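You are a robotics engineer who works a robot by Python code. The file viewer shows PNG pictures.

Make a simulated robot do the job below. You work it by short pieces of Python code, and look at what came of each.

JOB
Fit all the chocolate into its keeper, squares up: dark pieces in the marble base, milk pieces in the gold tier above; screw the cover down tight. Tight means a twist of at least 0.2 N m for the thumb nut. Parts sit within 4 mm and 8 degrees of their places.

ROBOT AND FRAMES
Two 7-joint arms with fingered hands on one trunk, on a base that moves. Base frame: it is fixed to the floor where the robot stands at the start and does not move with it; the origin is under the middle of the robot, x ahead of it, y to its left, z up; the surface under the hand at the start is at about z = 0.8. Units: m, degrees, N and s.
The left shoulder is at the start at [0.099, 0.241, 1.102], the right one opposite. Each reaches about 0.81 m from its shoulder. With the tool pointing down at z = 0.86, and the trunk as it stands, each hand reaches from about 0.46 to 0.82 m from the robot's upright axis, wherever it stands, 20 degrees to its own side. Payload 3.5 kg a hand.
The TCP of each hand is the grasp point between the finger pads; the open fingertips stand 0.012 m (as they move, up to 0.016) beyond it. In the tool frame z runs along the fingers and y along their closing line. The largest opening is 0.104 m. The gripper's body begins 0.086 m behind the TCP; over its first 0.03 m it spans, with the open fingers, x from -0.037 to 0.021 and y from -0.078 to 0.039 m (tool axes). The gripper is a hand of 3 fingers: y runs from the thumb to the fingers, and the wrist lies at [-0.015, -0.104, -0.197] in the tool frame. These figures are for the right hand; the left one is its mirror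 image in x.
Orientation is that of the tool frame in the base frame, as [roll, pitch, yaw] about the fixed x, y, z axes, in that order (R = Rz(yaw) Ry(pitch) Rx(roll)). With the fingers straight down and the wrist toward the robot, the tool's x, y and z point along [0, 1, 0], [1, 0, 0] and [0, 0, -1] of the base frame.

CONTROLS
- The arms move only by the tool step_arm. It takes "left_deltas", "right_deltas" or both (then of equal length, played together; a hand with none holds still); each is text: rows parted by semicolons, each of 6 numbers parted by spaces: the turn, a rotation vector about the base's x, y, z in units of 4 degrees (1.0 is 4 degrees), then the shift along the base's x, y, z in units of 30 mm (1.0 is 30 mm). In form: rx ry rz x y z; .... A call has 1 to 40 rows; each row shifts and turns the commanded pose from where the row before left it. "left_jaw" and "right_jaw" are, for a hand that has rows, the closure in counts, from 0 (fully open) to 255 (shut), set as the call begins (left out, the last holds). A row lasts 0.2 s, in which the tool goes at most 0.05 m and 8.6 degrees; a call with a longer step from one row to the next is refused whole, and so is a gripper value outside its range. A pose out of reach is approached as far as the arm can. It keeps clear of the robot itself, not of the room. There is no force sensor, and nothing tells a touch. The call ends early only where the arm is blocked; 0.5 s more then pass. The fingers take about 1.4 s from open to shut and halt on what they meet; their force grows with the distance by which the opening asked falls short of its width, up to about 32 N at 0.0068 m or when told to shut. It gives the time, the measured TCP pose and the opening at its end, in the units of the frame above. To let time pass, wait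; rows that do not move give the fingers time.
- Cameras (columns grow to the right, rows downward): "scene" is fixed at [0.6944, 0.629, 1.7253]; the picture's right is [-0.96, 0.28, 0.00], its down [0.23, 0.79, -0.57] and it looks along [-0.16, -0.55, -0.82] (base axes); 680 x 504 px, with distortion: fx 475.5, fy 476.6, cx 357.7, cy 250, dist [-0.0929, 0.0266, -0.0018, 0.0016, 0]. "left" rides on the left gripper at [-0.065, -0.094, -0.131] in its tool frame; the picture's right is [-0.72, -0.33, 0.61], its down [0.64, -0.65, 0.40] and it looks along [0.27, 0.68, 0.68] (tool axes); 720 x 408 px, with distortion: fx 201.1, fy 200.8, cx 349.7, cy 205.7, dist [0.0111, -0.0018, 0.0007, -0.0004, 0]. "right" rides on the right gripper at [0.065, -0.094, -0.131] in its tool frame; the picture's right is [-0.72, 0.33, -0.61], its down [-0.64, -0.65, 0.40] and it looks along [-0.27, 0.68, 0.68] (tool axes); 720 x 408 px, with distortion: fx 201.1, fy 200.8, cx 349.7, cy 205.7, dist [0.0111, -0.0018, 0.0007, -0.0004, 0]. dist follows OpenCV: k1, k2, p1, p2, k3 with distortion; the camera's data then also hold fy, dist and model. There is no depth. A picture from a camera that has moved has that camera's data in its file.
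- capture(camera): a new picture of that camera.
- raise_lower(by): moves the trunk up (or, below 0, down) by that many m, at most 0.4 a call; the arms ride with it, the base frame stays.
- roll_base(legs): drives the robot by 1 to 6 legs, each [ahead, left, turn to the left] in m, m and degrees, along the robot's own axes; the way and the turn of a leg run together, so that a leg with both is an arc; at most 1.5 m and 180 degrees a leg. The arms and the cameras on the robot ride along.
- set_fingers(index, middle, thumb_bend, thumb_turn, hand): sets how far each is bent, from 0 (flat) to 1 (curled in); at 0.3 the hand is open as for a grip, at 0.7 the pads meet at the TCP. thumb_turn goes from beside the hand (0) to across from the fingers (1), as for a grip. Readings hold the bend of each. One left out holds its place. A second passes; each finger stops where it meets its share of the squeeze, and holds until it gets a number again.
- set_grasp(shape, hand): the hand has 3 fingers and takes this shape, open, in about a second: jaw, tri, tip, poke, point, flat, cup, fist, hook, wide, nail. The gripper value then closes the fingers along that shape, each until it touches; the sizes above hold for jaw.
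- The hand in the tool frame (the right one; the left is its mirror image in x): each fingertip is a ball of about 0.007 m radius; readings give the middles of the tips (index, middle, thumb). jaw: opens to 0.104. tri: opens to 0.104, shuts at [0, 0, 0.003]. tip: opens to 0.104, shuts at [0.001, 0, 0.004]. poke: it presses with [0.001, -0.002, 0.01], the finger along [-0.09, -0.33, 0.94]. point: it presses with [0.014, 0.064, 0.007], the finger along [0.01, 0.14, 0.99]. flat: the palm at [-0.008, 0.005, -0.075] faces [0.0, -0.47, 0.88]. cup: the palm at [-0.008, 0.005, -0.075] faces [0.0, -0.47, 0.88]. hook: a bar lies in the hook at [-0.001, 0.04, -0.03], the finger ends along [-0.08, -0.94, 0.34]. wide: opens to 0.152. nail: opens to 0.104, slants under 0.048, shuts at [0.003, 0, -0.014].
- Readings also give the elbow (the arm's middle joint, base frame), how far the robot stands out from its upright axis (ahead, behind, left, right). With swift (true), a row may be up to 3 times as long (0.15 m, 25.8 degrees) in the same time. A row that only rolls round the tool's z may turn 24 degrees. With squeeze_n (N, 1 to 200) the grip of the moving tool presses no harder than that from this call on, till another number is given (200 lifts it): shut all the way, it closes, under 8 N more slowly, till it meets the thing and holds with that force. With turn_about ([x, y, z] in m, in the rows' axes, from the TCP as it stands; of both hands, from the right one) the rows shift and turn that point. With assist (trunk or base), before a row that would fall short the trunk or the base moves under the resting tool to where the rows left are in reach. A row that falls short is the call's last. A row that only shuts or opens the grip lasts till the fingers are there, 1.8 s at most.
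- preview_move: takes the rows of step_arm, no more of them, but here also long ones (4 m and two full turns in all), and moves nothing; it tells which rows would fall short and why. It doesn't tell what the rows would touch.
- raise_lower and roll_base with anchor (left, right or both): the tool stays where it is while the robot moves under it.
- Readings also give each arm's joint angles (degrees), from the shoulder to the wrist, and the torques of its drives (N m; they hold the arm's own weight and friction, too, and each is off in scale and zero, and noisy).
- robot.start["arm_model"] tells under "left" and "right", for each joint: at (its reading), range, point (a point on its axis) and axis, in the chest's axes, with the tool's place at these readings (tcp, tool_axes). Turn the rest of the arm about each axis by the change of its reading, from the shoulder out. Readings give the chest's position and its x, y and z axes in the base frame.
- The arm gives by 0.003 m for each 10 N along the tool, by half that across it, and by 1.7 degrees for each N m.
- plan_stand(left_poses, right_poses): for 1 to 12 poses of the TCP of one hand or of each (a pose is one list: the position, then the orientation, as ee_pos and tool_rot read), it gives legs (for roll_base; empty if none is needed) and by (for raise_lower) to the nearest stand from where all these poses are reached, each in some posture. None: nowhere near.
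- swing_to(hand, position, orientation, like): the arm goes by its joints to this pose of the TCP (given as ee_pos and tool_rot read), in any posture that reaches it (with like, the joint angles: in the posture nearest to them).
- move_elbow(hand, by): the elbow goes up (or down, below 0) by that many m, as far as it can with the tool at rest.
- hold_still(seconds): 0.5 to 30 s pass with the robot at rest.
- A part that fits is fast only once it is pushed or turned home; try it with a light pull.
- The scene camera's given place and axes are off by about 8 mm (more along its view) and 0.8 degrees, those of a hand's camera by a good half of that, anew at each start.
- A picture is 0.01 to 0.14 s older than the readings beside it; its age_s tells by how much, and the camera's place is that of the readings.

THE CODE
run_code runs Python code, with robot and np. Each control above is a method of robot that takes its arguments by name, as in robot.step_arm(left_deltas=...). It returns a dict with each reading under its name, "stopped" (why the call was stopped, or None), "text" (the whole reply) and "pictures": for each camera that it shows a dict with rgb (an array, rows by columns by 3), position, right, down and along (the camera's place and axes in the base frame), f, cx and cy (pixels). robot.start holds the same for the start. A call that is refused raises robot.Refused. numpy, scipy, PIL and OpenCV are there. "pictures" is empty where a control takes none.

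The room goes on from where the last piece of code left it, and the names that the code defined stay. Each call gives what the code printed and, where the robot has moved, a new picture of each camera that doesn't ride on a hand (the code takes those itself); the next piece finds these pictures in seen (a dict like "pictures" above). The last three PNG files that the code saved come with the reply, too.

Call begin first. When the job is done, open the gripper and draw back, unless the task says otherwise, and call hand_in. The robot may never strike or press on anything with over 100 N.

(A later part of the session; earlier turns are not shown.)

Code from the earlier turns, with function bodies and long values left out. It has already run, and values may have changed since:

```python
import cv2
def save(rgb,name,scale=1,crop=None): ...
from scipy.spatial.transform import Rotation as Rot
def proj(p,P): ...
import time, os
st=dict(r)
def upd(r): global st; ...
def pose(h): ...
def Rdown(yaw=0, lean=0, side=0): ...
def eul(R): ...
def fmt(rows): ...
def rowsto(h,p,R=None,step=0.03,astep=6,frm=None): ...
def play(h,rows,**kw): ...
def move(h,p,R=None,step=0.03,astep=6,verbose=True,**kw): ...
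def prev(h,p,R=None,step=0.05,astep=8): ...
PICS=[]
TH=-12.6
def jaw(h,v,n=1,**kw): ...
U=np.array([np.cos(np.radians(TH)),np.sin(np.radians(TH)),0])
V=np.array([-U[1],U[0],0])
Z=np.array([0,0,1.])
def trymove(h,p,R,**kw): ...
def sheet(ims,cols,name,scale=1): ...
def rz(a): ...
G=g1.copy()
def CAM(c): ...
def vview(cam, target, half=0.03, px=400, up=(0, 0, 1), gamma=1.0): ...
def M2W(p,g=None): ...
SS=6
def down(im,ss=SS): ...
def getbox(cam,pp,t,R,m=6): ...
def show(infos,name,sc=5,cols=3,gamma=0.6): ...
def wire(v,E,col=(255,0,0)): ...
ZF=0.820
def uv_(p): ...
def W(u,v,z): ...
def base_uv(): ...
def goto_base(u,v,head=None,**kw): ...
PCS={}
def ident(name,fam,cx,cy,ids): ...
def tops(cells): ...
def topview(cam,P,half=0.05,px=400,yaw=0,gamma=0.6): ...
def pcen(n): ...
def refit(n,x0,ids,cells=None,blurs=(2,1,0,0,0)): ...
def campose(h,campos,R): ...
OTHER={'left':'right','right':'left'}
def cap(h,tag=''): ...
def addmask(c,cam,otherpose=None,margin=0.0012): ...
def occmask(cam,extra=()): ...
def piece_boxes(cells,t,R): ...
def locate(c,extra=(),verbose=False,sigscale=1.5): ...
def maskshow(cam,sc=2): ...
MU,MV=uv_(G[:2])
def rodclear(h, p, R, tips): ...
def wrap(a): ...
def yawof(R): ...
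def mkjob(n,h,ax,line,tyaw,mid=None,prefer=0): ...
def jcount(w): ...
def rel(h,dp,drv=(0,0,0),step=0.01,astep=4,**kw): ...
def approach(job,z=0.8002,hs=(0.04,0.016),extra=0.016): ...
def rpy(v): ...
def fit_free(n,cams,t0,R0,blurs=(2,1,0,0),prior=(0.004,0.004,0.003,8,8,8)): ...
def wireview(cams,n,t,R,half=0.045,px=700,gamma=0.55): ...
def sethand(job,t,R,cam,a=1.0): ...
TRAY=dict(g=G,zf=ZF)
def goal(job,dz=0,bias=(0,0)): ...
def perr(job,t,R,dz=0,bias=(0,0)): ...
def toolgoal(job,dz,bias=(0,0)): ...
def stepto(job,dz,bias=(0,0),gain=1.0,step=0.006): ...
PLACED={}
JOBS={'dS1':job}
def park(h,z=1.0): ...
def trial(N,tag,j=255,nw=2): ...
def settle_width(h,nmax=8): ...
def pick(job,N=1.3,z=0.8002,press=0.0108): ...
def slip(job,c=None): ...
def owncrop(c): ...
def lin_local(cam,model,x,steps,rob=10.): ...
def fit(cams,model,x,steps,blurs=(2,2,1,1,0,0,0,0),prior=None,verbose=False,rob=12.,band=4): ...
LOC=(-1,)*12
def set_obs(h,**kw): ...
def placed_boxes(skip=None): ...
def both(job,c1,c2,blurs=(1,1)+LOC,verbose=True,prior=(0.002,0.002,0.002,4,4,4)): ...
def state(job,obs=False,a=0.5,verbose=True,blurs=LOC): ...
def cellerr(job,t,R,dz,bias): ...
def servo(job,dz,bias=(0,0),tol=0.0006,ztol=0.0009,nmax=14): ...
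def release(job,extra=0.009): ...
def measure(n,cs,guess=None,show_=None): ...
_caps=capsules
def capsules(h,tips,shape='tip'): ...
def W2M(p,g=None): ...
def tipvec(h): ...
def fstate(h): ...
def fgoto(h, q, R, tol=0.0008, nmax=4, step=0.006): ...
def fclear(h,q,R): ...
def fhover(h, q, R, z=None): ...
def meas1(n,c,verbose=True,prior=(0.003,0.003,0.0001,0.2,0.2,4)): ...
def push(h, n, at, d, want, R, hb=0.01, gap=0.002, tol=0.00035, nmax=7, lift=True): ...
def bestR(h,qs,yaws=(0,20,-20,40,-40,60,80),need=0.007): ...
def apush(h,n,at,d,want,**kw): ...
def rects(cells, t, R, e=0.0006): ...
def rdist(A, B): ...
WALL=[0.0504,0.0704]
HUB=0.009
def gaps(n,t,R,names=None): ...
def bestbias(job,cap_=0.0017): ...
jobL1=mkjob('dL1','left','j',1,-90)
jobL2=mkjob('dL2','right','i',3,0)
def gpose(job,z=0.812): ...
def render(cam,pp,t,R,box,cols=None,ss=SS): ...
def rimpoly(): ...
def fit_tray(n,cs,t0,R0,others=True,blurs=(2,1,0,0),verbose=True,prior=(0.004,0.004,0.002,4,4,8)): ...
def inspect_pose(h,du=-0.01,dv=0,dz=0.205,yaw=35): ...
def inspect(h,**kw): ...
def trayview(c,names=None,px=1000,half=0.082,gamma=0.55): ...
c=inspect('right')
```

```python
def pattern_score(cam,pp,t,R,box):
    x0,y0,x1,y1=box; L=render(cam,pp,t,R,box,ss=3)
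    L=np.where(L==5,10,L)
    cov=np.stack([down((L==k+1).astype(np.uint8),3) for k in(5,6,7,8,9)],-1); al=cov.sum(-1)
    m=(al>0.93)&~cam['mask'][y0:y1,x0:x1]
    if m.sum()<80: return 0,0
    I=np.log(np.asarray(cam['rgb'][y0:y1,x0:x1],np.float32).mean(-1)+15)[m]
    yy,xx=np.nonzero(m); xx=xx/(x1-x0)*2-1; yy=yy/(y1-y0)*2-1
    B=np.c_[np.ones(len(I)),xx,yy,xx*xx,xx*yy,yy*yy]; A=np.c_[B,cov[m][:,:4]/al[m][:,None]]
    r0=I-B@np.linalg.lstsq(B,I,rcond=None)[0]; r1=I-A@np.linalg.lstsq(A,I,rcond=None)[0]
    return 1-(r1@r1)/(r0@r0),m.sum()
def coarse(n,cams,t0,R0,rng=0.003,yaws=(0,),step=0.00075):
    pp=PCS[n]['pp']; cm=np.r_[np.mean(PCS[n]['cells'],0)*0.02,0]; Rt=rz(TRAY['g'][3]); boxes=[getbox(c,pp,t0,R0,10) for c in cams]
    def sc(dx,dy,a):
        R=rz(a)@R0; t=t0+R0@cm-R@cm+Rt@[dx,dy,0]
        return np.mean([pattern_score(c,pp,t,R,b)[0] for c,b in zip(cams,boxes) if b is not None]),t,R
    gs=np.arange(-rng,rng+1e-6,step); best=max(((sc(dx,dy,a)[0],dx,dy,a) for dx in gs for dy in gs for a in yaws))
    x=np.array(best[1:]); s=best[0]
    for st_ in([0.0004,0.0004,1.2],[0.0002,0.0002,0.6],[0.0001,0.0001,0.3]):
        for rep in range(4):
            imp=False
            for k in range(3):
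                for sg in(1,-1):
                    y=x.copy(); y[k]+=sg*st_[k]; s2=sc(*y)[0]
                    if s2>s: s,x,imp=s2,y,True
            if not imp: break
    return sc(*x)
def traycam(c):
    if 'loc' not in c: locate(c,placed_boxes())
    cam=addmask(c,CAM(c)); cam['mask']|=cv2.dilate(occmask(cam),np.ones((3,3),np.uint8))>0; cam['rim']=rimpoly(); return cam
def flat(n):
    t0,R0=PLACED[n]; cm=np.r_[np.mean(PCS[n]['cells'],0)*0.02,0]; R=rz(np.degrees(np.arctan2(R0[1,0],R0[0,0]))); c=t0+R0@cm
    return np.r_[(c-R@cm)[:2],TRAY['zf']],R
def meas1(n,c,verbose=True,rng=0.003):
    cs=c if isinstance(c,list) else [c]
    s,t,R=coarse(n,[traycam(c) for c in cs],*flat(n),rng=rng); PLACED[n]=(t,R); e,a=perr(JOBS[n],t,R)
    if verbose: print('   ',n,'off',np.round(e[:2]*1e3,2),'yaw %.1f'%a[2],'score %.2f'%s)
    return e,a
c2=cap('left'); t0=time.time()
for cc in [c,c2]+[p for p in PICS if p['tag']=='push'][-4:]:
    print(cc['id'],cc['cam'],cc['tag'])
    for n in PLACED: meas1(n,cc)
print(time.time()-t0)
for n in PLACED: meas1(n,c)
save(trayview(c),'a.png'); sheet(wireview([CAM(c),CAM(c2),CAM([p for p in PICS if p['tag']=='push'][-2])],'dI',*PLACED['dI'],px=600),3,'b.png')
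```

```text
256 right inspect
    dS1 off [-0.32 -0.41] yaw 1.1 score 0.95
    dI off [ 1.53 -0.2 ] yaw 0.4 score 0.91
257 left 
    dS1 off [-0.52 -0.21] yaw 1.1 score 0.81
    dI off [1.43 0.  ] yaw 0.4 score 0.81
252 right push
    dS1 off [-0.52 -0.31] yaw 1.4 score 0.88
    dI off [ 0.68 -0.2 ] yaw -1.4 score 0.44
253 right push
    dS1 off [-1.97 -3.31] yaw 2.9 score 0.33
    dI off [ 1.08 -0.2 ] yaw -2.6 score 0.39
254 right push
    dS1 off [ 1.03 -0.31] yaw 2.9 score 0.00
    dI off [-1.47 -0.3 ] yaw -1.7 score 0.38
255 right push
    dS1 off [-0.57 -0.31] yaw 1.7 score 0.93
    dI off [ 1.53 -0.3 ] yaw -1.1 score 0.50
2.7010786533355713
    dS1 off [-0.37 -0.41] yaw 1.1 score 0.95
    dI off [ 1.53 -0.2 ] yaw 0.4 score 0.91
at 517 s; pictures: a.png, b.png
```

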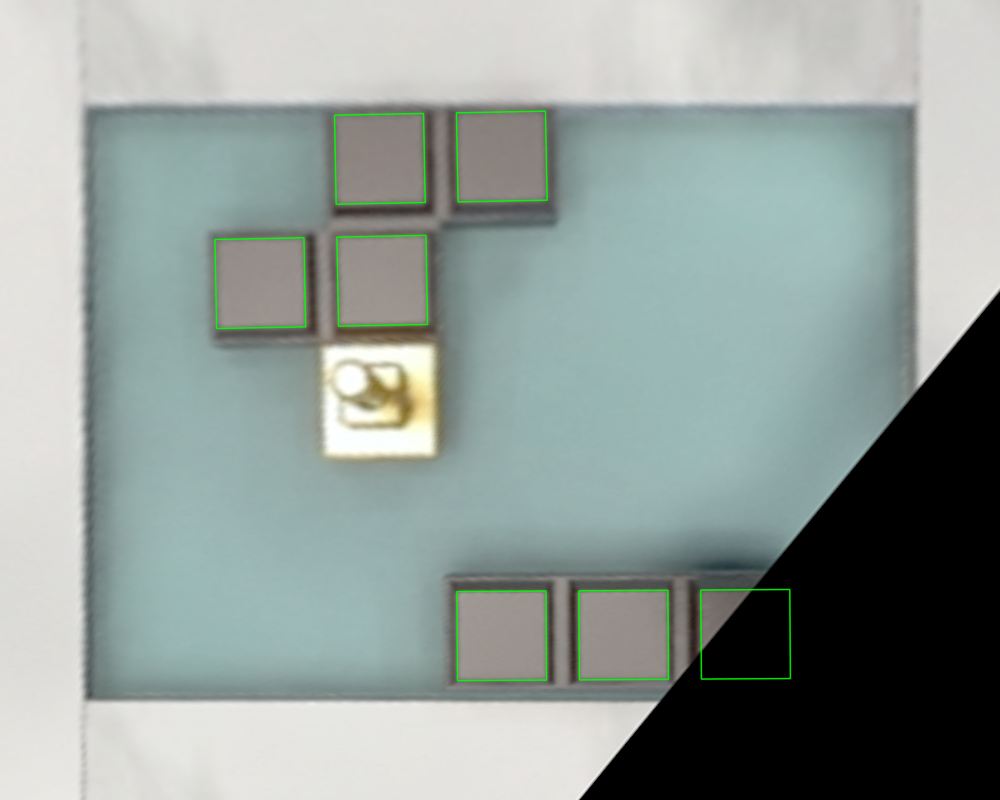

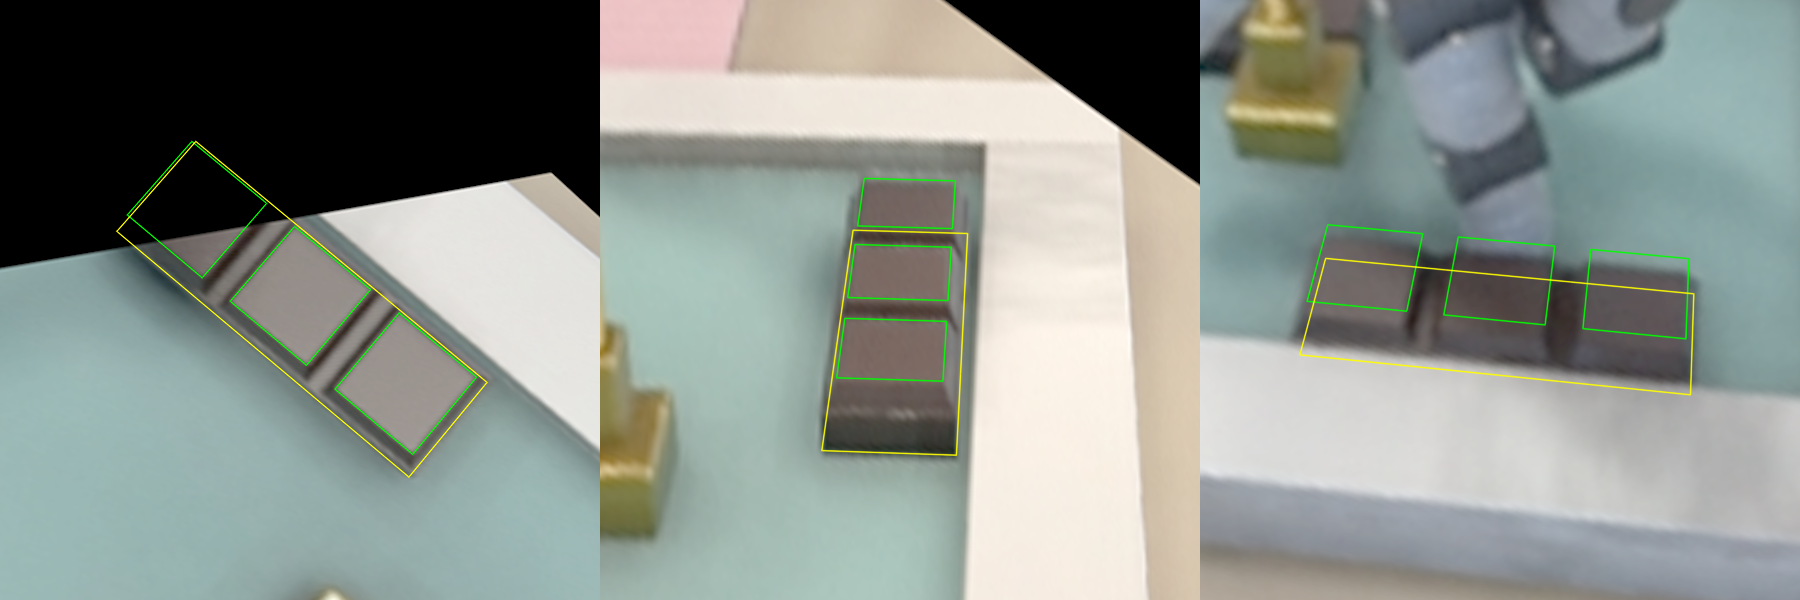

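```python
def push(h,n,at,d,want,R,hb=0.0095,gap=0.0015,lift=0.02):
    job=JOBS[n]; d=np.r_[d,0.]; at=np.r_[np.array(at,float)*0.02,0]-d*0.0; tg,Rg=goal(job); loc=Rg.T@(M2W(at+TRAY['zf']*Z,TRAY['g'])-tg)
    t,Rr=PLACED[n]; face=W2M(t+Rr@loc,TRAY['g'])
    reff=np.sqrt(0.007**2-(hb-0.0072)**2)-0.0006-0.0004
    q=face-d*(reff+gap+0.0009); q[2]=TRAY['zf']+hb
    travel=want-(face-at)@d; qe=face+d*(travel-reff); qe[2]=q[2]
    cl=min(fclear(h,q,R),fclear(h,qe,R))
    if cl<0.002: raise RuntimeError('too near the rod')
    fhover(h,q,R); fgoto(h,q+0.009*Z,R,tol=0.001,nmax=2); c,f=fgoto(h,q,R,tol=0.0012,nmax=2,step=0.004)
    Rt=rz(TRAY['g'][3]); cmd=0; s0=(qe-f)@d
    for it in range(9):
        rem=(qe-f)@d
        if rem<0.0003 or cmd>s0+0.0022: break
        stp=rem-0.0009 if rem>0.0016 else 0.0005; cmd+=stp
        lat=(qe-f)-d*rem
        rel(h,Rt@(d*stp+0.4*lat),step=0.0015 if stp<0.006 else 0.003); c,cam,f=fstate(h)
    print('  push',n,'travel %.1f'%(travel*1e3),'finger short by %.2f'%((qe-f)@d*1e3),'z %.1f'%((f[2]-TRAY['zf'])*1e3),'rod %.0f'%(cl*1e3))
    PLACED[n]=(t+Rt@d*max(0,travel-(qe-f)@d),Rr)
    rel(h,Rt@(-d*0.003),step=0.0015)
    if lift: rel(h,[0,0,lift],step=0.006)
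    return c
def inspect(h,names=None,img=None,**kw):
    p,_=pose(h); zs=0.893
    if p[2]<zs-0.002: move(h,[p[0],p[1],zs],None,verbose=False,step=0.012)
    sg=1 if h=='right' else -1
    k=dict(du=-0.035,dv=-sg*0.035,dz=0.2+(TRAY['zf']-ZF)*0.5,yaw=30); k.update(kw)
    p,R=inspect_pose(h,**k); t=prev(h,p,R)
    if 'every row' not in t: raise RuntimeError(t)
    move(h,p,R,verbose=False); c=cap(h,'inspect'); locate(c,placed_boxes(),verbose=True)
    for n in (names if names is not None else [m for m in PLACED if m[0]==TRAY.get('pref','d')]): meas1(n,c)
    if img: save(trayview(c),img)
    return c
apush('right','dI',(-1.5,-1),(-1,0),0.0004)
c=inspect('right',img='a.png')
```

```text
push dI travel 1.9 finger short by -1.65 z 8.8 rod 9
right at [0.3989 0.2677 0.8938] err mm [3.  2.1 0.8] deg [ 0.04 -0.09  0.  ]
right at [0.4943 0.2227 0.8965] err mm [-3.6 -0.2  1.5] deg [ 0.03 -0.1  -0.15]
right loc n 202 med 0.06 nz [ 1.16 -0.13  0.29] [0.05 0.01 0.11] sd [0.13 0.13 0.14]
    dS1 off [-0.37 -0.41] yaw 1.1 score 0.91
    dI off [ 0.2 -0.5] yaw 0.4 score 0.93
at 533 s; pictures: scene, a.png
```

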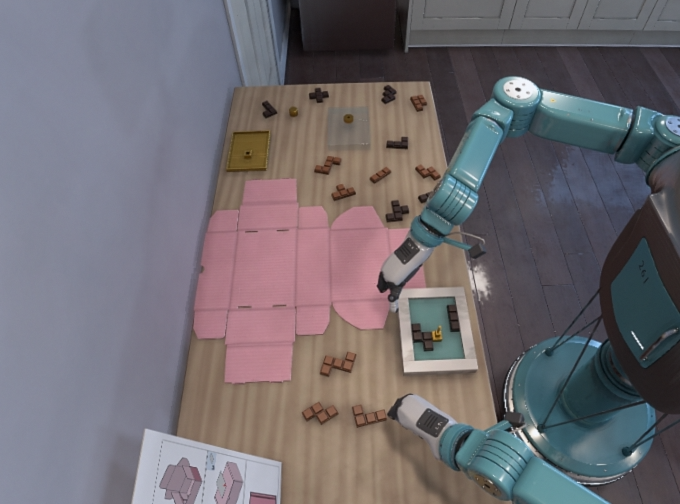

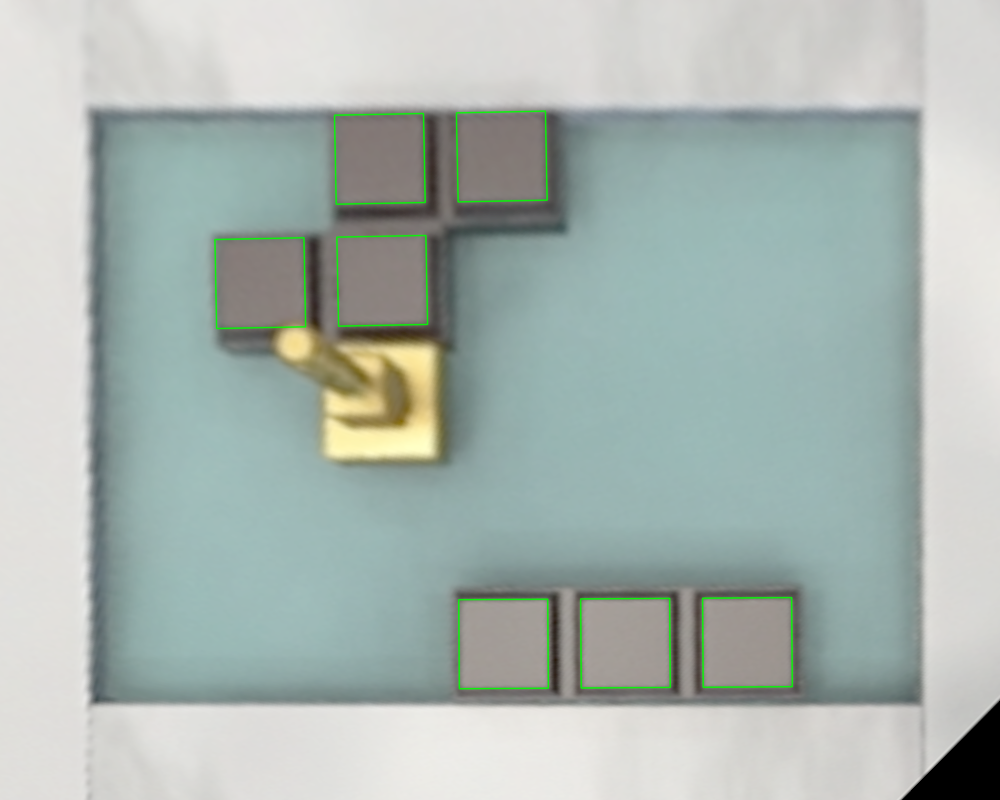

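```python
upd(robot.set_grasp(shape='tip',hand='right')); jaw('right',200)
park('left'); park('right')
def equiv(p,R,stand):
    b=st['robot x, y, heading']; Rb=rz(b[2]); Rs=rz(TH+stand[2]); o=W(stand[0],stand[1],0)
    T=Rb@Rs.T; return T@(np.array(p)-o)+[b[0],b[1],0],T@R
def yawrows(h,p,R,frm=None,step=0.05,astep=8):
    return rowsto(h,p,R,step,astep,frm)
def reach(h,poses,stand):
    rows=[]; frm=pose(h)
    for p,R in poses:
        q=equiv(p,R,stand); rows+=rowsto(h,q[0],q[1],0.1,16,frm); frm=q
    t=robot.preview_move(**{h+'_deltas':fmt(rows[:40])})['text']
    return 'every row' in t,t.split('\n')[0]
def stands(job,us=(-0.17,),dvs=(-0.3,-0.15,0,0.15,0.3),hs=(-25,0,25)):
    p,R=gpose(job); v0=uv_(p)[1]; print(job['n'],job['h'],'pickyaw %.0f'%job['pickyaw'],uv_(p))
    for u in us:
        for hd in hs:
            print('  u',u,'head',hd,[(dv,'ok' if reach(job['h'],[(p+0.1*Z,R),(p,R),(p,rz(8*np.sign(job['pickyaw']))@R)],(u,v0+dv,hd))[0] else '-') for dv in dvs])
stands(jobL1); stands(mkjob('dL1','right','j',1,90)); stands(jobL2,us=(-0.03,),hs=(0,25,45)); stands(mkjob('dF','right','j',-1,90)); stands(mkjob('dF','left','j',-1,-90))
```

```text
right at [0.3919 0.0721 0.9958] err mm [-2.2 -1.3 -4.2] deg [0.4  0.02 0.2 ]
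dL1 left pickyaw 81 [ 0.3714 -0.1836]
  u -0.17 head -25 [(-0.3, '-'), (-0.15, 'ok'), (0, 'ok'), (0.15, 'ok'), (0.3, '-')]
  u -0.17 head 0 [(-0.3, 'ok'), (-0.15, 'ok'), (0, 'ok'), (0.15, '-'), (0.3, '-')]
  u -0.17 head 25 [(-0.3, 'ok'), (-0.15, '-'), (0, '-'), (0.15, '-'), (0.3, '-')]
dL1 right pickyaw -99 [ 0.3714 -0.1836]
  u -0.17 head -25 [(-0.3, '-'), (-0.15, '-'), (0, '-'), (0.15, '-'), (0.3, 'ok')]
  u -0.17 head 0 [(-0.3, '-'), (-0.15, '-'), (0, 'ok'), (0.15, 'ok'), (0.3, 'ok')]
  u -0.17 head 25 [(-0.3, '-'), (-0.15, 'ok'), (0, '-'), (0.15, '-'), (0.3, '-')]
dL2 right pickyaw 121 [ 0.7372 -0.363 ]
  u -0.03 head 0 [(-0.3, '-'), (-0.15, '-'), (0, '-'), (0.15, '-'), (0.3, '-')]
  u -0.03 head 25 [(-0.3, '-'), (-0.15, '-'), (0, '-'), (0.15, '-'), (0.3, '-')]
  u -0.03 head 45 [(-0.3, '-'), (-0.15, '-'), (0, '-'), (0.15, '-'), (0.3, '-')]
dF right pickyaw -87 [0.402  0.0456]
  u -0.17 head -25 [(-0.3, '-'), (-0.15, '-'), (0, '-'), (0.15, '-'), (0.3, '-')]
  u -0.17 head 0 [(-0.3, '-'), (-0.15, '-'), (0, '-'), (0.15, 'ok'), (0.3, 'ok')]
  u -0.17 head 25 [(-0.3, '-'), (-0.15, 'ok'), (0, 'ok'), (0.15, 'ok'), (0.3, 'ok')]
dF left pickyaw 93 [0.402  0.0456]
  u -0.17 head -25 [(-0.3, 'ok'), (-0.15, 'ok'), (0, 'ok'), (0.15, 'ok'), (0.3, '-')]
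  u -0.17 head 0 [(-0.3, 'ok'), (-0.15, 'ok'), (0, '-'), (0.15, '-'), (0.3, '-')]
  u -0.17 head 25 [(-0.3, '-'), (-0.15, '-'), (0, '-'), (0.15, '-'), (0.3, '-')]
at 541 s; pictures: scene
```

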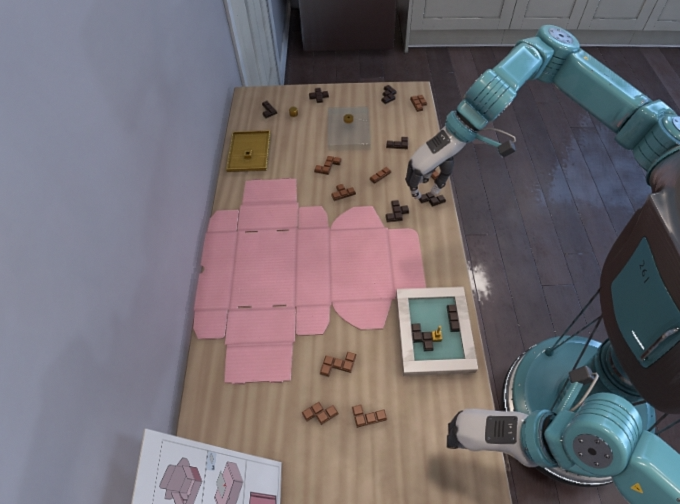

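```python
def relyaw(h): return wrap(yawof(pose(h)[1])-st['robot x, y, heading'][2])
def turnmove(h,p,R,step=0.025,astep=6):
    # like move, but turns through the forward heading
    p0,R0=pose(h); y0=relyaw(h); y1=wrap(yawof(R)-st['robot x, y, heading'][2])
    if abs(y1-y0)>120:
        Rm=rz(0.5*(y1-y0))@R0; pm=0.5*(p0+np.array(p))
        rows=rowsto(h,pm,Rm,step,astep)+rowsto(h,p,R,step,astep,(pm,Rm))
    else: rows=rowsto(h,p,R,step,astep)
    t=robot.preview_move(**{h+'_deltas':fmt(rows[:40])})['text']
    if 'every row' not in t: raise RuntimeError(t)
    play(h,rows)
def do_pick(job,stand,extra=0.014,N=1.3):
    JOBS[job['n']]=job; goto_base(stand[0],stand[1],TH+stand[2])
    approach(job,extra=extra); ok=pick(job,N); return ok
def hold_test(job):
    h=job['h']
    for j in range(3):
        rel(h,[0,0,0.004],step=0.01); rel(h,0.01*V,[0,0,4],step=0.02,astep=6); rel(h,-0.01*V,[0,0,-4],step=0.02,astep=6); rel(h,[0,0,-0.004])
    c=slip(job); sheet([owncrop(job['c0']),owncrop(c)],2,'hold.png')
job=mkjob('dL1','right','j',1,90); print(job)
do_pick(job,(-0.17,0.0,0)); hold_test(job); show([job['info']],'b.png',sc=5,cols=1)
```

```text
{'n': 'dL1', 'h': 'right', 'k': 2, 'd': (2, -3), 'gl': array([0.016, 0.   , 0.   ]), 'gy': -90, 'pickyaw': np.float64(-98.51299576929637), 'w': 0.018000000000000002, 'tyaw': 90}
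base [-0.1654  0.0082] -12.2
piece [  0.3076  -0.2556   0.7997 338.936 ] rms 6.4 to go [  0.1  -2.6 -72.5] [ 0.3  0.  -0.1]
piece [  0.3073  -0.2564   0.7988 339.189 ] rms 6.6 to go [  0.3  -0.9 -40. ] [ 0.3 -0.   0.2]
pre: err [-0.3  1.8 -0.6] [-0.3 -0.1 -4.3] above 15.7
down: above 12.2 [-0.2  2.8  3.1]
widths 12.9 12.6 12.6 (piece 18.8)
in hand change [ 0.1  0.4 -0.1] [ 2.5 -6.1  1.9] rms 9.2
DOUBTFUL
slip [0.  0.3 0.2] [ 2.2 -1.8  0.5] rms 9.5 w 12.6
at 568 s; pictures: scene, hold.png, b.png
```

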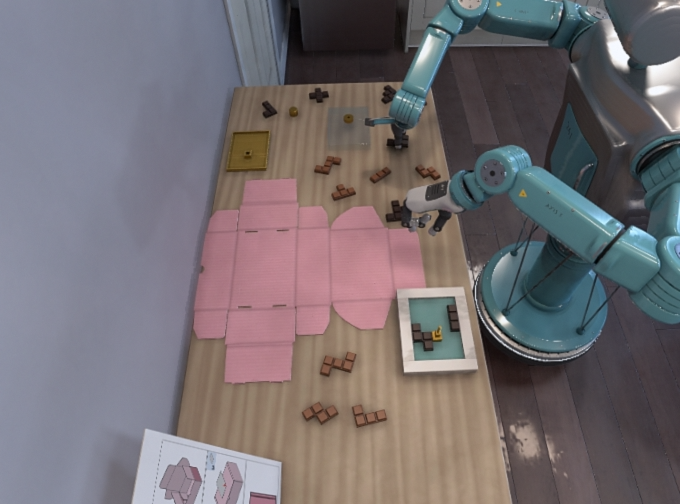

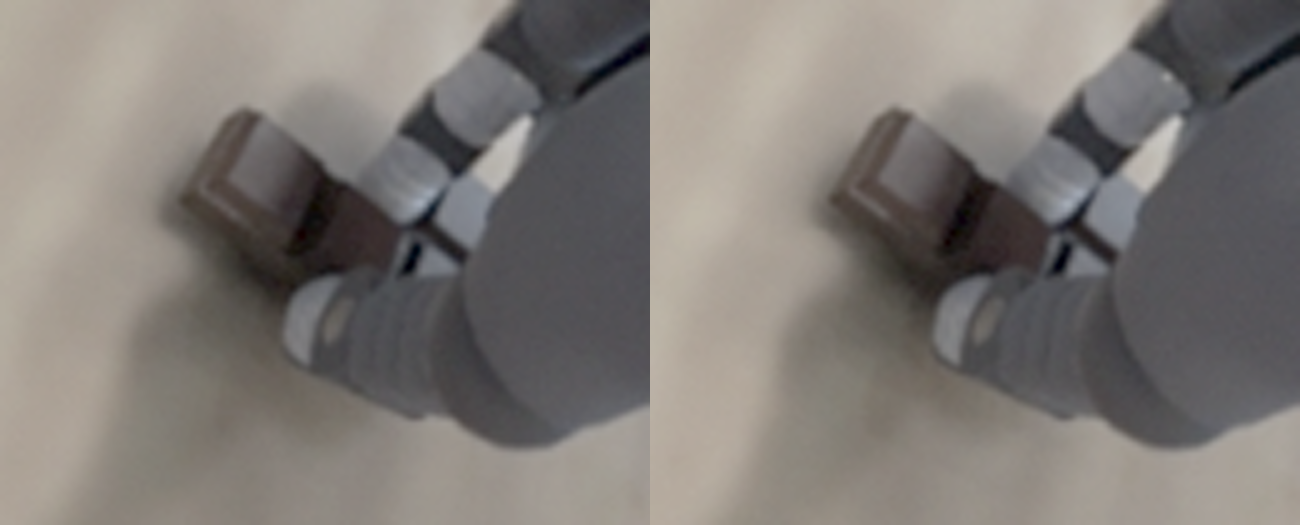

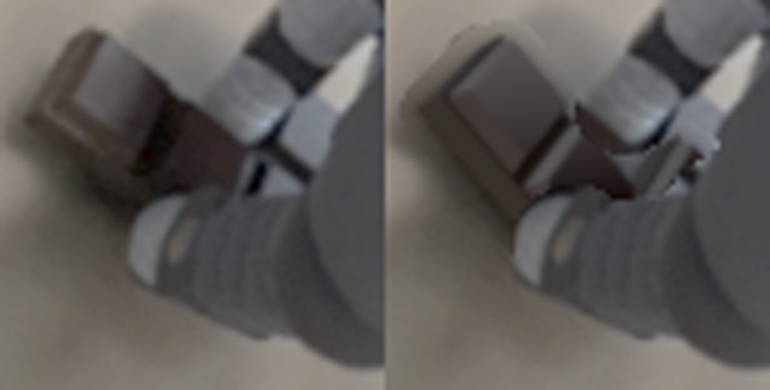

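```python
rel('right',[0,0,0.015],step=0.005)
p,R=pose('right'); print(uv_(p),p[2])
turnmove('right',W(0.40,-0.16,p[2]),Rdown(TH-10),step=0.01,astep=5)
p,R=pose('right'); Rl=Rdown(TH-50,20,0)
pl=campose('left',p+0.17*V-0.03*U+0.11*Z,Rl); print(uv_(pl),pl[2])
trymove('left',pl+0.05*Z,Rl); trymove('left',pl,Rl)
def both_free(job,blurs=(2,2,1,1,0,0)+LOC,prior=(0.002,0.002,0.002,6,6,6),img='a.png'):
    h=job['h']; c1=cap(h); c2=cap(OTHER[h]); cam1=addmask(c1,CAM(c1)); cams=[cam1,addmask(c2,CAM(c2),(cam1['tcp'],cam1['R']))]
    t,R,x,sd,infos=fit_free(job['n'],cams,cam1['tcp']+cam1['R']@job['th'],cam1['R']@job['Rh'],blurs,prior)
    print('change',np.round(x[:3]*1e3,1),np.round(x[3:],1),[round(i['rms'],1) for i in infos],'w',st[h+'_width'])
    print('tilt',np.round(np.degrees(np.arccos(R[2,2])),1),'tips in piece frame',[np.round(R.T@(cam1['tcp']+cam1['R']@tp-t)*1e3,1) for tp in c1['tips'][[0,2]]])
    sethand(job,t,R,cam1); sheet(wireview(cams,job['n'],t,R),2,img)
def nominal_hand(job,above=0.0122):
    R=Rdown(job['gy']); job['Rh']=R.T; job['th']=R.T@(-job['gl']-above*Z)
nominal_hand(job); both_free(job)
```

```text
[ 0.3711 -0.182 ] 0.8357
[ 0.5054 -0.0504] 0.8548501601496589
change [0.6 0.1 0.6] [ 2.2 -2.4  2.8] [3.6, 3.4] w 0.0126
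tilt 3.4 tips in piece frame [array([ 15.3, -17. ,   6.2]), array([16.9, 14.1,  9.4])]
at 578 s; pictures: scene, a.png
```

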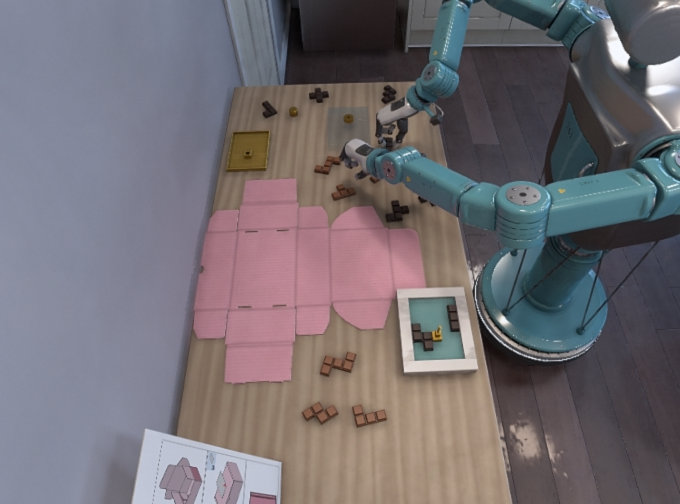

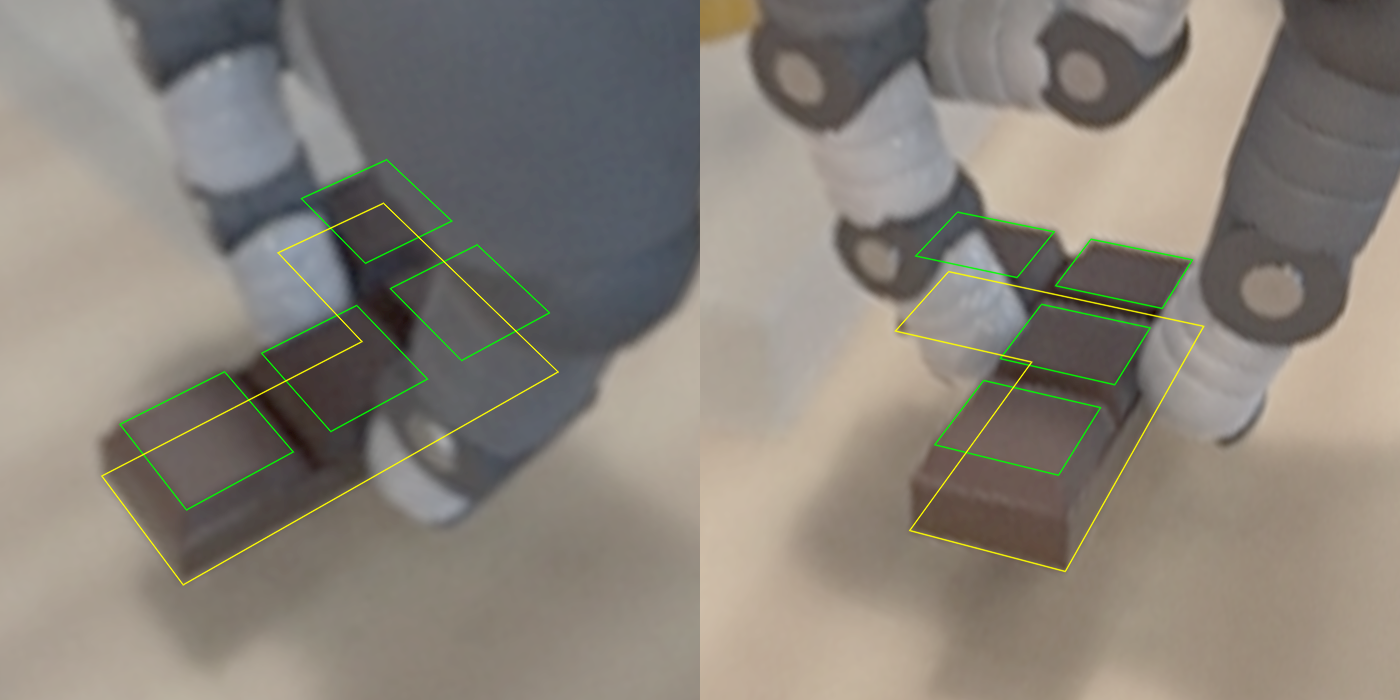

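```python
def held(job):
    w=st[job['h']+'_width']
    if w<job['w']-0.009: raise RuntimeError('piece lost, width %.4f'%w)
OBS=dict(du=-0.045,dv=0.19,dz=0.145,yaw=42,lean=12)
def carry(job,stand=None,obs=None,off=(0.0,0.0)):
    h=job['h']; o=OTHER[h]; sg=1 if h=='left' else -1
    po,_=pose(o)
    if po[2]<0.97: park(o)
    p,R=pose(h); zc=0.868 if job['n'][0]=='d' else 0.872
    move(h,[p[0],p[1],zc],None,step=0.01,verbose=False); held(job)
    b=base_uv(); hd=st['robot x, y, heading'][2]
    stand=stand or (-0.19,(0.42 if h=='right' else 0.335))
    if abs(hd-TH)>5 or b[0]>-0.1:
        # first settle the hand in front of the robot, over the table
        pass
    # carry pose: over the table, beyond the marble's middle
    ub=b[0]+0.62 if b[0]<-0.1 else b[0]+0.62
    turnmove(h,W(ub,b[1]+sg*0.13,zc),Rdown(TH+0.5*job['tyaw']),step=0.02); held(job)
    goto_base(stand[0]+0.02,stand[1]); held(job)
    set_obs(o,**dict(OBS,**(obs or {})))
    hover(job,off)
def hover(job,off=(0,0)):
    h=job['h']; p,R=toolgoal(job,0.880-TRAY['zf'],off); p0,_=pose(h)
    move(h,[p0[0],p0[1],p[2]],None,step=0.01,verbose=False)
    turnmove(h,p,R,step=0.015); held(job)
def lower_measure(job,bias,dzs=(0.034,0.020),img='a.png'):
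    state(job)
    for k,dz in enumerate(dzs):
        stepto(job,dz,bias,step=0.008)
        state(job,True,a=1 if k==0 else 0.6,blurs=((1,1)+LOC if k==0 else LOC))
    sheet(wireview(job['cams'],job['n'],*job['seen']),2,img)
bias=bestbias(job,0.0015)
carry(job,obs=dict(du=-0.10,dv=0.14,dz=0.15,yaw=22,lean=12))
lower_measure(job,bias); save(maskshow(job['cams'][1]),'b.png')
```

```text
bias [-0.6  0.6] {'wall': np.float64(1.6)}
Traceback (most recent call last):
  File "code60", line 34, in <module>
    carry(job,obs=dict(du=-0.10,dv=0.14,dz=0.15,yaw=22,lean=12))
    ~~~~~^^^^^^^^^^^^^^^^^^^^^^^^^^^^^^^^^^^^^^^^^^^^^^^^^^^^^^^
  File "code60", line 11, in carry
    move(h,[p[0],p[1],zc],None,step=0.01,verbose=False); held(job)
                                                         ~~~~^^^^^
  File "code60", line 4, in held
    if w<job['w']-0.009: raise RuntimeError('piece lost, width %.4f'%w)
                         ^^^^^^^^^^^^^^^^^^^^^^^^^^^^^^^^^^^^^^^^^^^^^^
RuntimeError: piece lost, width 0.0000
at 583 s; pictures: scene
```

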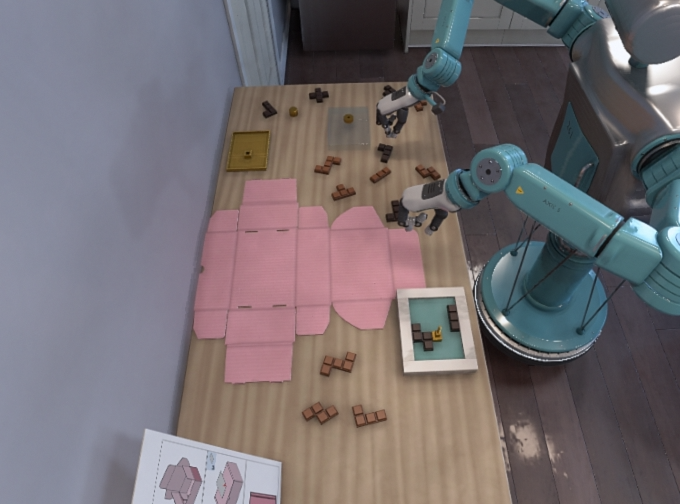

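```python
jaw('right',jcount(0.032),squeeze_n=10)
move('right',W(0.41,-0.17,0.90),Rdown(TH-10),verbose=False)
c=cap('right'); ident('dL1','L',*W(0.405,-0.15,0)[:2],[c['id']]) if False else None
v=topview(CAM(c),W(0.40,-0.15,0.811),0.08,800); save(v['rgb'],'a.png'); save(c['rgb'],'b.png',2); print(W(0.40,-0.15,0.811))
```

```text
[ 0.3576 -0.2336  0.811 ]
at 587 s; pictures: scene, a.png, b.png
```

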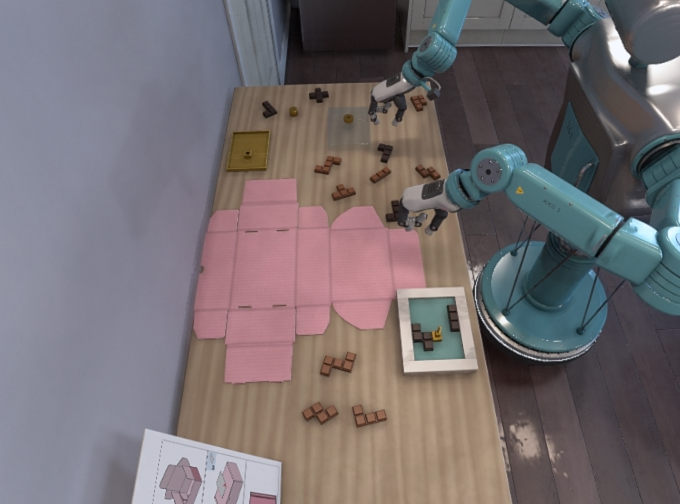

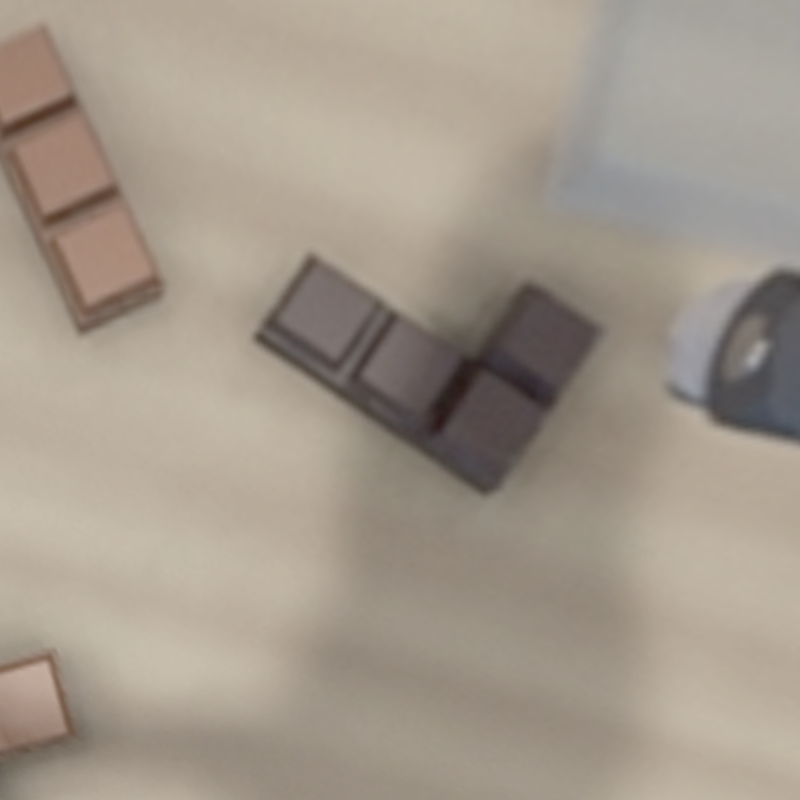

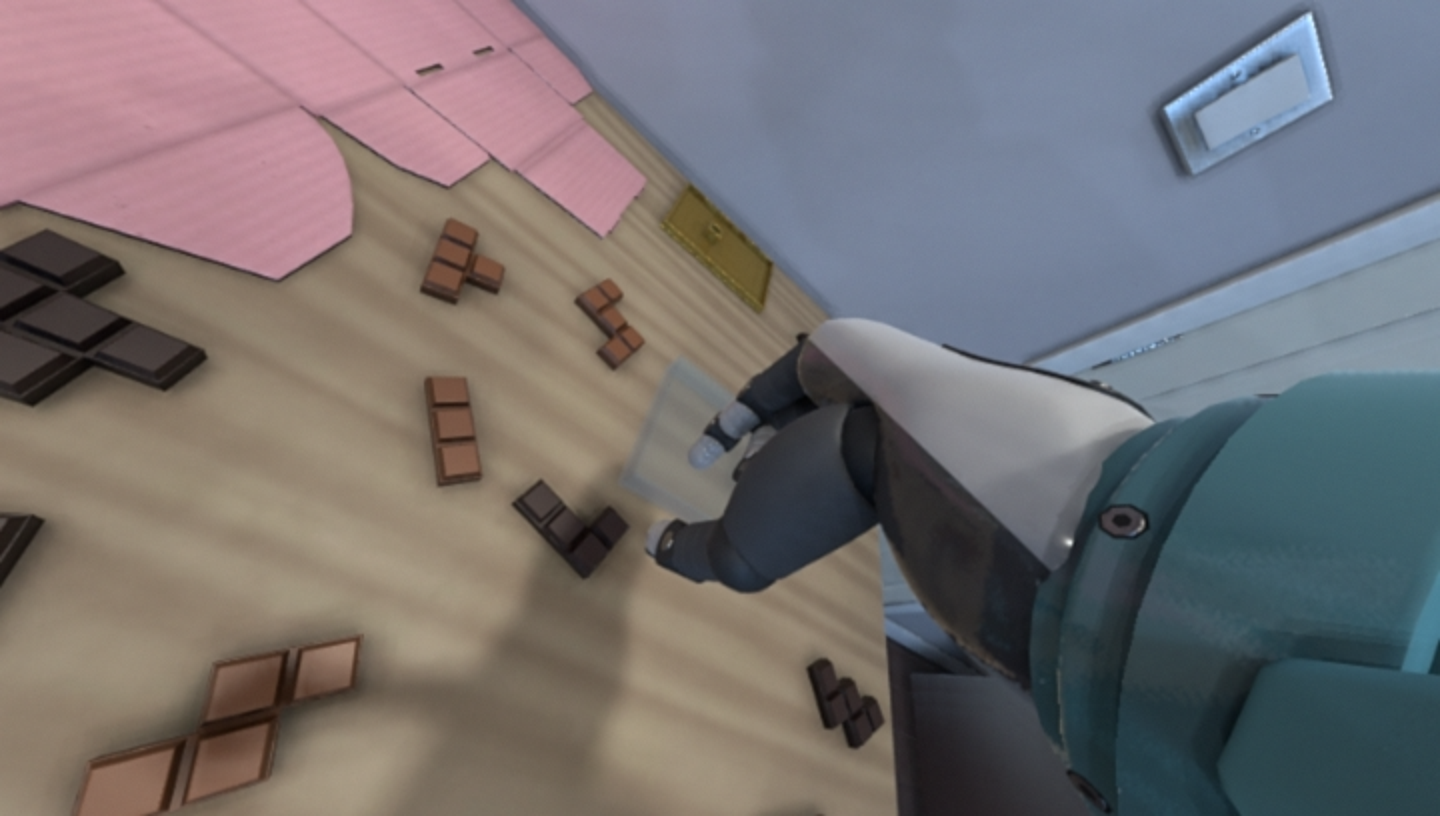

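```python
refit('dL1',[0.354,-0.2525,57],[c['id']])
def look_piece(job,z=0.8002,tight=False):
    h=job['h']; c=cap(h,'pick'); cam=addmask(c,CAM(c)); n=job['n']; pp=PCS[n]['pp']; x0=np.r_[PCS[n]['x'][:2],z,PCS[n]['x'][2]]
    cm=np.r_[np.mean(PCS[n]['cells'],0)*0.02,0]; c0=x0[:3]+rz(x0[3])@cm
    model=lambda x,cam:(pp,x[:3]-rz(x[3])@cm,rz(x[3]))
    if tight: x,sd,infos=fit([cam],model,np.r_[c0,x0[3]],[2e-4,2e-4,2e-4,0.4],blurs=(1,)+LOC[:4],prior=[0.0002,0.0002,0.0002,0.1])
    else: x,sd,infos=fit([cam],model,np.r_[c0,x0[3]],[2e-4,2e-4,2e-4,0.4],blurs=(2,2,1,0)+LOC[:5],prior=[0.02,0.02,0.0002,30])
    if infos[0] is None: raise RuntimeError('piece not in view')
    x[:3]-=rz(x[3])@cm
    if not tight: PCS[n]['x']=x[[0,1,3]]
    job['info']=infos[0]; job['cam']=cam
    return togo(job,cam,x)+(x,sd,infos[0]['rms'])
def togo(job,cam,x):
    Rg=Rdown(x[3]+job['gy']); pg=x[:3]+rz(x[3])@job['gl']+job.get('above',0.012)*Z-Rg@np.r_[job.get('tipoff',(0,0)),0]
    return pg-cam['tcp'],Rot.from_matrix(Rg@cam['R'].T).as_rotvec(degrees=True)
def approach(job,z=0.8002,extra=0.014):
    h=job['h']; n=job['n']; q=PCS[n]['x']
    Rg=Rdown(q[2]+job['gy']); pg=np.r_[q[:2],z]+rz(q[2])@job['gl']+0.014*Z; sh=job.get('shape','tip')
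    p0,_=pose(h)
    if np.linalg.norm(p0[:2]-pg[:2])>0.03 or abs(wrap(yawof(pose(h)[1])-yawof(Rg)))>20:
        if p0[2]<pg[2]+0.07: move(h,[p0[0],p0[1],pg[2]+0.08],None,verbose=False,step=0.015)
        turnmove(h,pg+0.08*Z,Rg,step=0.03)
    elif p0[2]<pg[2]+0.05: move(h,[p0[0],p0[1],pg[2]+0.06],None,verbose=False,step=0.015)
    if st[h+'_shape']!=sh: upd(robot.set_grasp(shape=sh,hand=h))
    jaw(h,jcount(job['w']+extra),squeeze_n=10)
    t=prev(h,pg,Rg)
    if 'every row' not in t: raise RuntimeError(t)
    xs=[]; move(h,pg+0.07*Z,Rg,verbose=False)
    for hh in (0.055,0.04,0.022):
        dp,dr,x,sd,rms=look_piece(job,z); xs.append(x)
        if rms>9 or np.linalg.norm(dp[:2])>0.012: raise RuntimeError('bad fit %s %s'%(rms,dp))
        rel(h,dp+hh*Z,dr,step=0.015)
    xs=np.array(xs); xm=np.median(xs,0)*0.5+xs.mean(0)*0.5; PCS[n]['x']=xm[[0,1,3]]; print('piece',xm,'spread',np.round(np.ptp(xs,axis=0)*[1e3,1e3,1e3,1],1),'rms %.1f'%rms)
def lower(job,z=0.8002,press=0.0112,pre=0.0155):
    h=job['h']; x=np.r_[PCS[job['n']]['x'][:2],z,PCS[job['n']]['x'][2]]; job['above']=pre
    for it in range(4):
        cam=CAM(cap(h,'pick')); dp,dr=togo(job,cam,x)
        if it>0 and abs(dp[:2]).max()<0.001 and abs(dp[2])<0.0015 and abs(dr[2])<1.0: break
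        if it<3: rel(h,dp*(1 if it==0 else 0.7),dr*0.8,step=0.006)
    rel(h,np.r_[dp[:2]*0.4,press-(cam['tcp'][2]-z)],step=0.002)
    cam=CAM(cap(h,'pick')); dp,dr=togo(job,cam,x)
    job['th']=cam['R'].T@(x[:3]-cam['tcp']); job['Rh']=cam['R'].T@rz(x[3])
    print('down: above %.1f'%((cam['tcp'][2]-z)*1e3),'xy',np.round(dp[:2]*1e3,1),'w %.1f'%(st[h+'_width']*1e3))
def setdown(job,p,yaw):
    # slide the held piece low over the table so that its grip point is at p with the given tool yaw
    h=job['h']; p0,R0=pose(h); turnmove(h,[p[0],p[1],p0[2]],Rdown(yaw),step=0.008,astep=4)
    move(h,[p[0],p[1],0.8135],Rdown(yaw),step=0.003,verbose=False); jaw(h,jcount(job['w']+0.012)); upd(robot.hold_still(seconds=0.5))
    p1,R1=pose(h); t=p1+R1@job['th']; R=R1@job['Rh']; PCS[job['n']]['x']=np.r_[t[:2],np.degrees(np.arctan2(R[1,0],R[0,0]))]
    rel(h,[0,0,0.03],step=0.006)
job=mkjob('dL1','right','j',1,90); JOBS['dL1']=job
approach(job,extra=0.012); lower(job)
jaw('right',255,squeeze_n=1.2); print(settle_width('right')); rel('right',[0,0,0.006],step=0.003); print(st['right_width'])
setdown(job,W(0.365,-0.17,0),TH)
approach(job,extra=0.012)
pc=pcen('dL1'); Rl=Rdown(TH-58,33,0)
pl=campose('left',pc+0.145*V+0.012*U+0.092*Z,Rl); print(uv_(pl),pl)
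trymove('left',pl+0.06*Z,Rl); trymove('left',pl,Rl)
lower(job)
def side(tag='',half=0.032):
    c=cap('left',tag); cam=CAM(c); v=vview(cam,gp+0.012*Z,half,600,gamma=0.5)
    cv2.putText(v['rgb'],'%s w=%.1f t=%.0f'%(tag,st['right_width']*1e3,st['clock']),(5,25),0,0.8,(255,0,0),2); return v['rgb']
gp=gpose(job,0.8)[0]
sheet([side('open')],1,'a.png')
```

```text
dL1 [ 0.3532 -0.2521 56.0373] [6.6]
piece [ 0.3536 -0.252   0.8005 56.0605] spread [0.5 0.6 0.3 0.2] rms 3.3
down: above 12.9 xy [-0.4  1.1] w 31.3
0.0175
0.0163
piece [ 0.3115 -0.2605  0.8006 77.1778] spread [0.7 0.9 0.7 0.1] rms 3.5
[ 0.5126 -0.1192] [ 0.4742 -0.2282  0.8333]
left at [ 0.473 -0.225  0.891] err mm [-1.2  3.2 -2.3] deg [ 0.23 -0.34  0.  ]
down: above 11.8 xy [ 0.2 -0.7] w 28.4
at 614 s; pictures: scene, a.png
```

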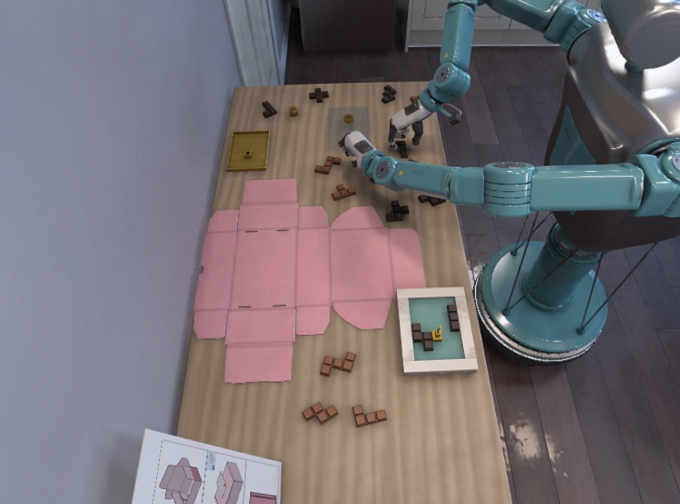

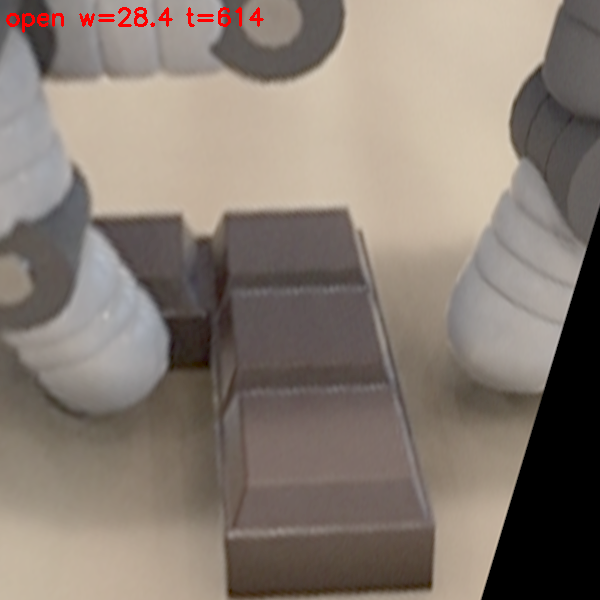

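```python
rel('left',-0.014*U+0.008*V+0.004*Z)
jaw('right',255,squeeze_n=1.3); ims=[side('shut')]; settle_width('right'); ims.append(side('settled'))
rel('right',[0,0,0.008],step=0.003); ims.append(side('lift'))
log=[]
for k in range(9):
    for j in range(4):
        if k%3==0: upd(robot.hold_still(seconds=2))
        elif k%3==1: rel('left',0.002*Z); rel('left',-0.002*Z); upd(robot.hold_still(seconds=0.6))
        else: rel('right',0.004*Z); rel('right',-0.004*Z); upd(robot.hold_still(seconds=0.6))
        log.append((st['clock'],st['right_width']*1e3,st['right_fingertips'][0][1]*1e3,st['right_fingertips'][2][1]*1e3,st['right_fingertips'][1][2]*1e3))
    ims.append(side(['rest','leftmv','rightmv'][k%3]))
print(np.round(log,1).tolist())
sheet(ims,4,'a.png',0.75)
```

```text
[[619.6, 13.5, 14.0, -17.0, -49.4], [621.6, 13.5, 14.0, -17.0, -49.4], [623.6, 15.2, 14.0, -15.7, -49.4], [625.6, 14.1, 14.0, -16.6, -49.4], [627.2, 14.1, 14.0, -16.6, -49.4], [628.9, 14.1, 14.0, -16.6, -49.4], [630.8, 14.1, 14.0, -16.6, -49.4], [632.3, 14.1, 14.0, -16.6, -49.4], [633.9, 14.1, 14.0, -16.6, -49.4], [635.5, 14.1, 14.0, -16.6, -49.4], [637.4, 14.1, 14.0, -16.6, -49.4], [639.2, 14.1, 14.0, -16.6, -49.4], [641.2, 14.1, 14.0, -16.6, -49.4], [643.2, 14.1, 14.0, -16.6, -49.4], [645.2, 14.1, 14.0, -16.6, -49.4], [647.2, 14.1, 14.0, -16.6, -49.4], [648.8, 14.1, 14.0, -16.6, -49.4], [650.4, 14.1, 14.0, -16.6, -49.4], [652.2, 14.1, 14.0, -16.6, -49.4], [653.7, 14.1, 14.0, -16.6, -49.4], [655.4, 14.1, 14.0, -16.6, -49.4], [657.1, 14.1, 14.0, -16.6, -49.4], [658.9, 14.1, 14.0, -16.6, -49.4], [660.5, 14.1, 14.0, -16.6, -49.4], [662.5, 14.1, 14.0, -16.6, -49.4], [664.5, 14.1, 14.0, -16.6, -49.4], [666.5, 14.1, 14.0, -16.6, -49.4], [668.5, 14.1, 14.0, -16.6, -49.4], [670.0, 14.1, 14.0, -16.6, -49.4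], [671.6, 14.1, 14.0, -16.6, -49.4], [673.2, 14.1, 14.0, -16.6, -49.4], [674.8, 14.1, 14.0, -16.6, -49.4], [676.7, 14.1, 14.0, -16.6, -49.4], [678.3, 14.1, 14.0, -16.6, -49.4], [680.0, 14.1, 14.0, -16.6, -49.4], [681.6, 14.1, 14.0, -16.6, -49.4]]
at 682 s; pictures: scene, a.png
```

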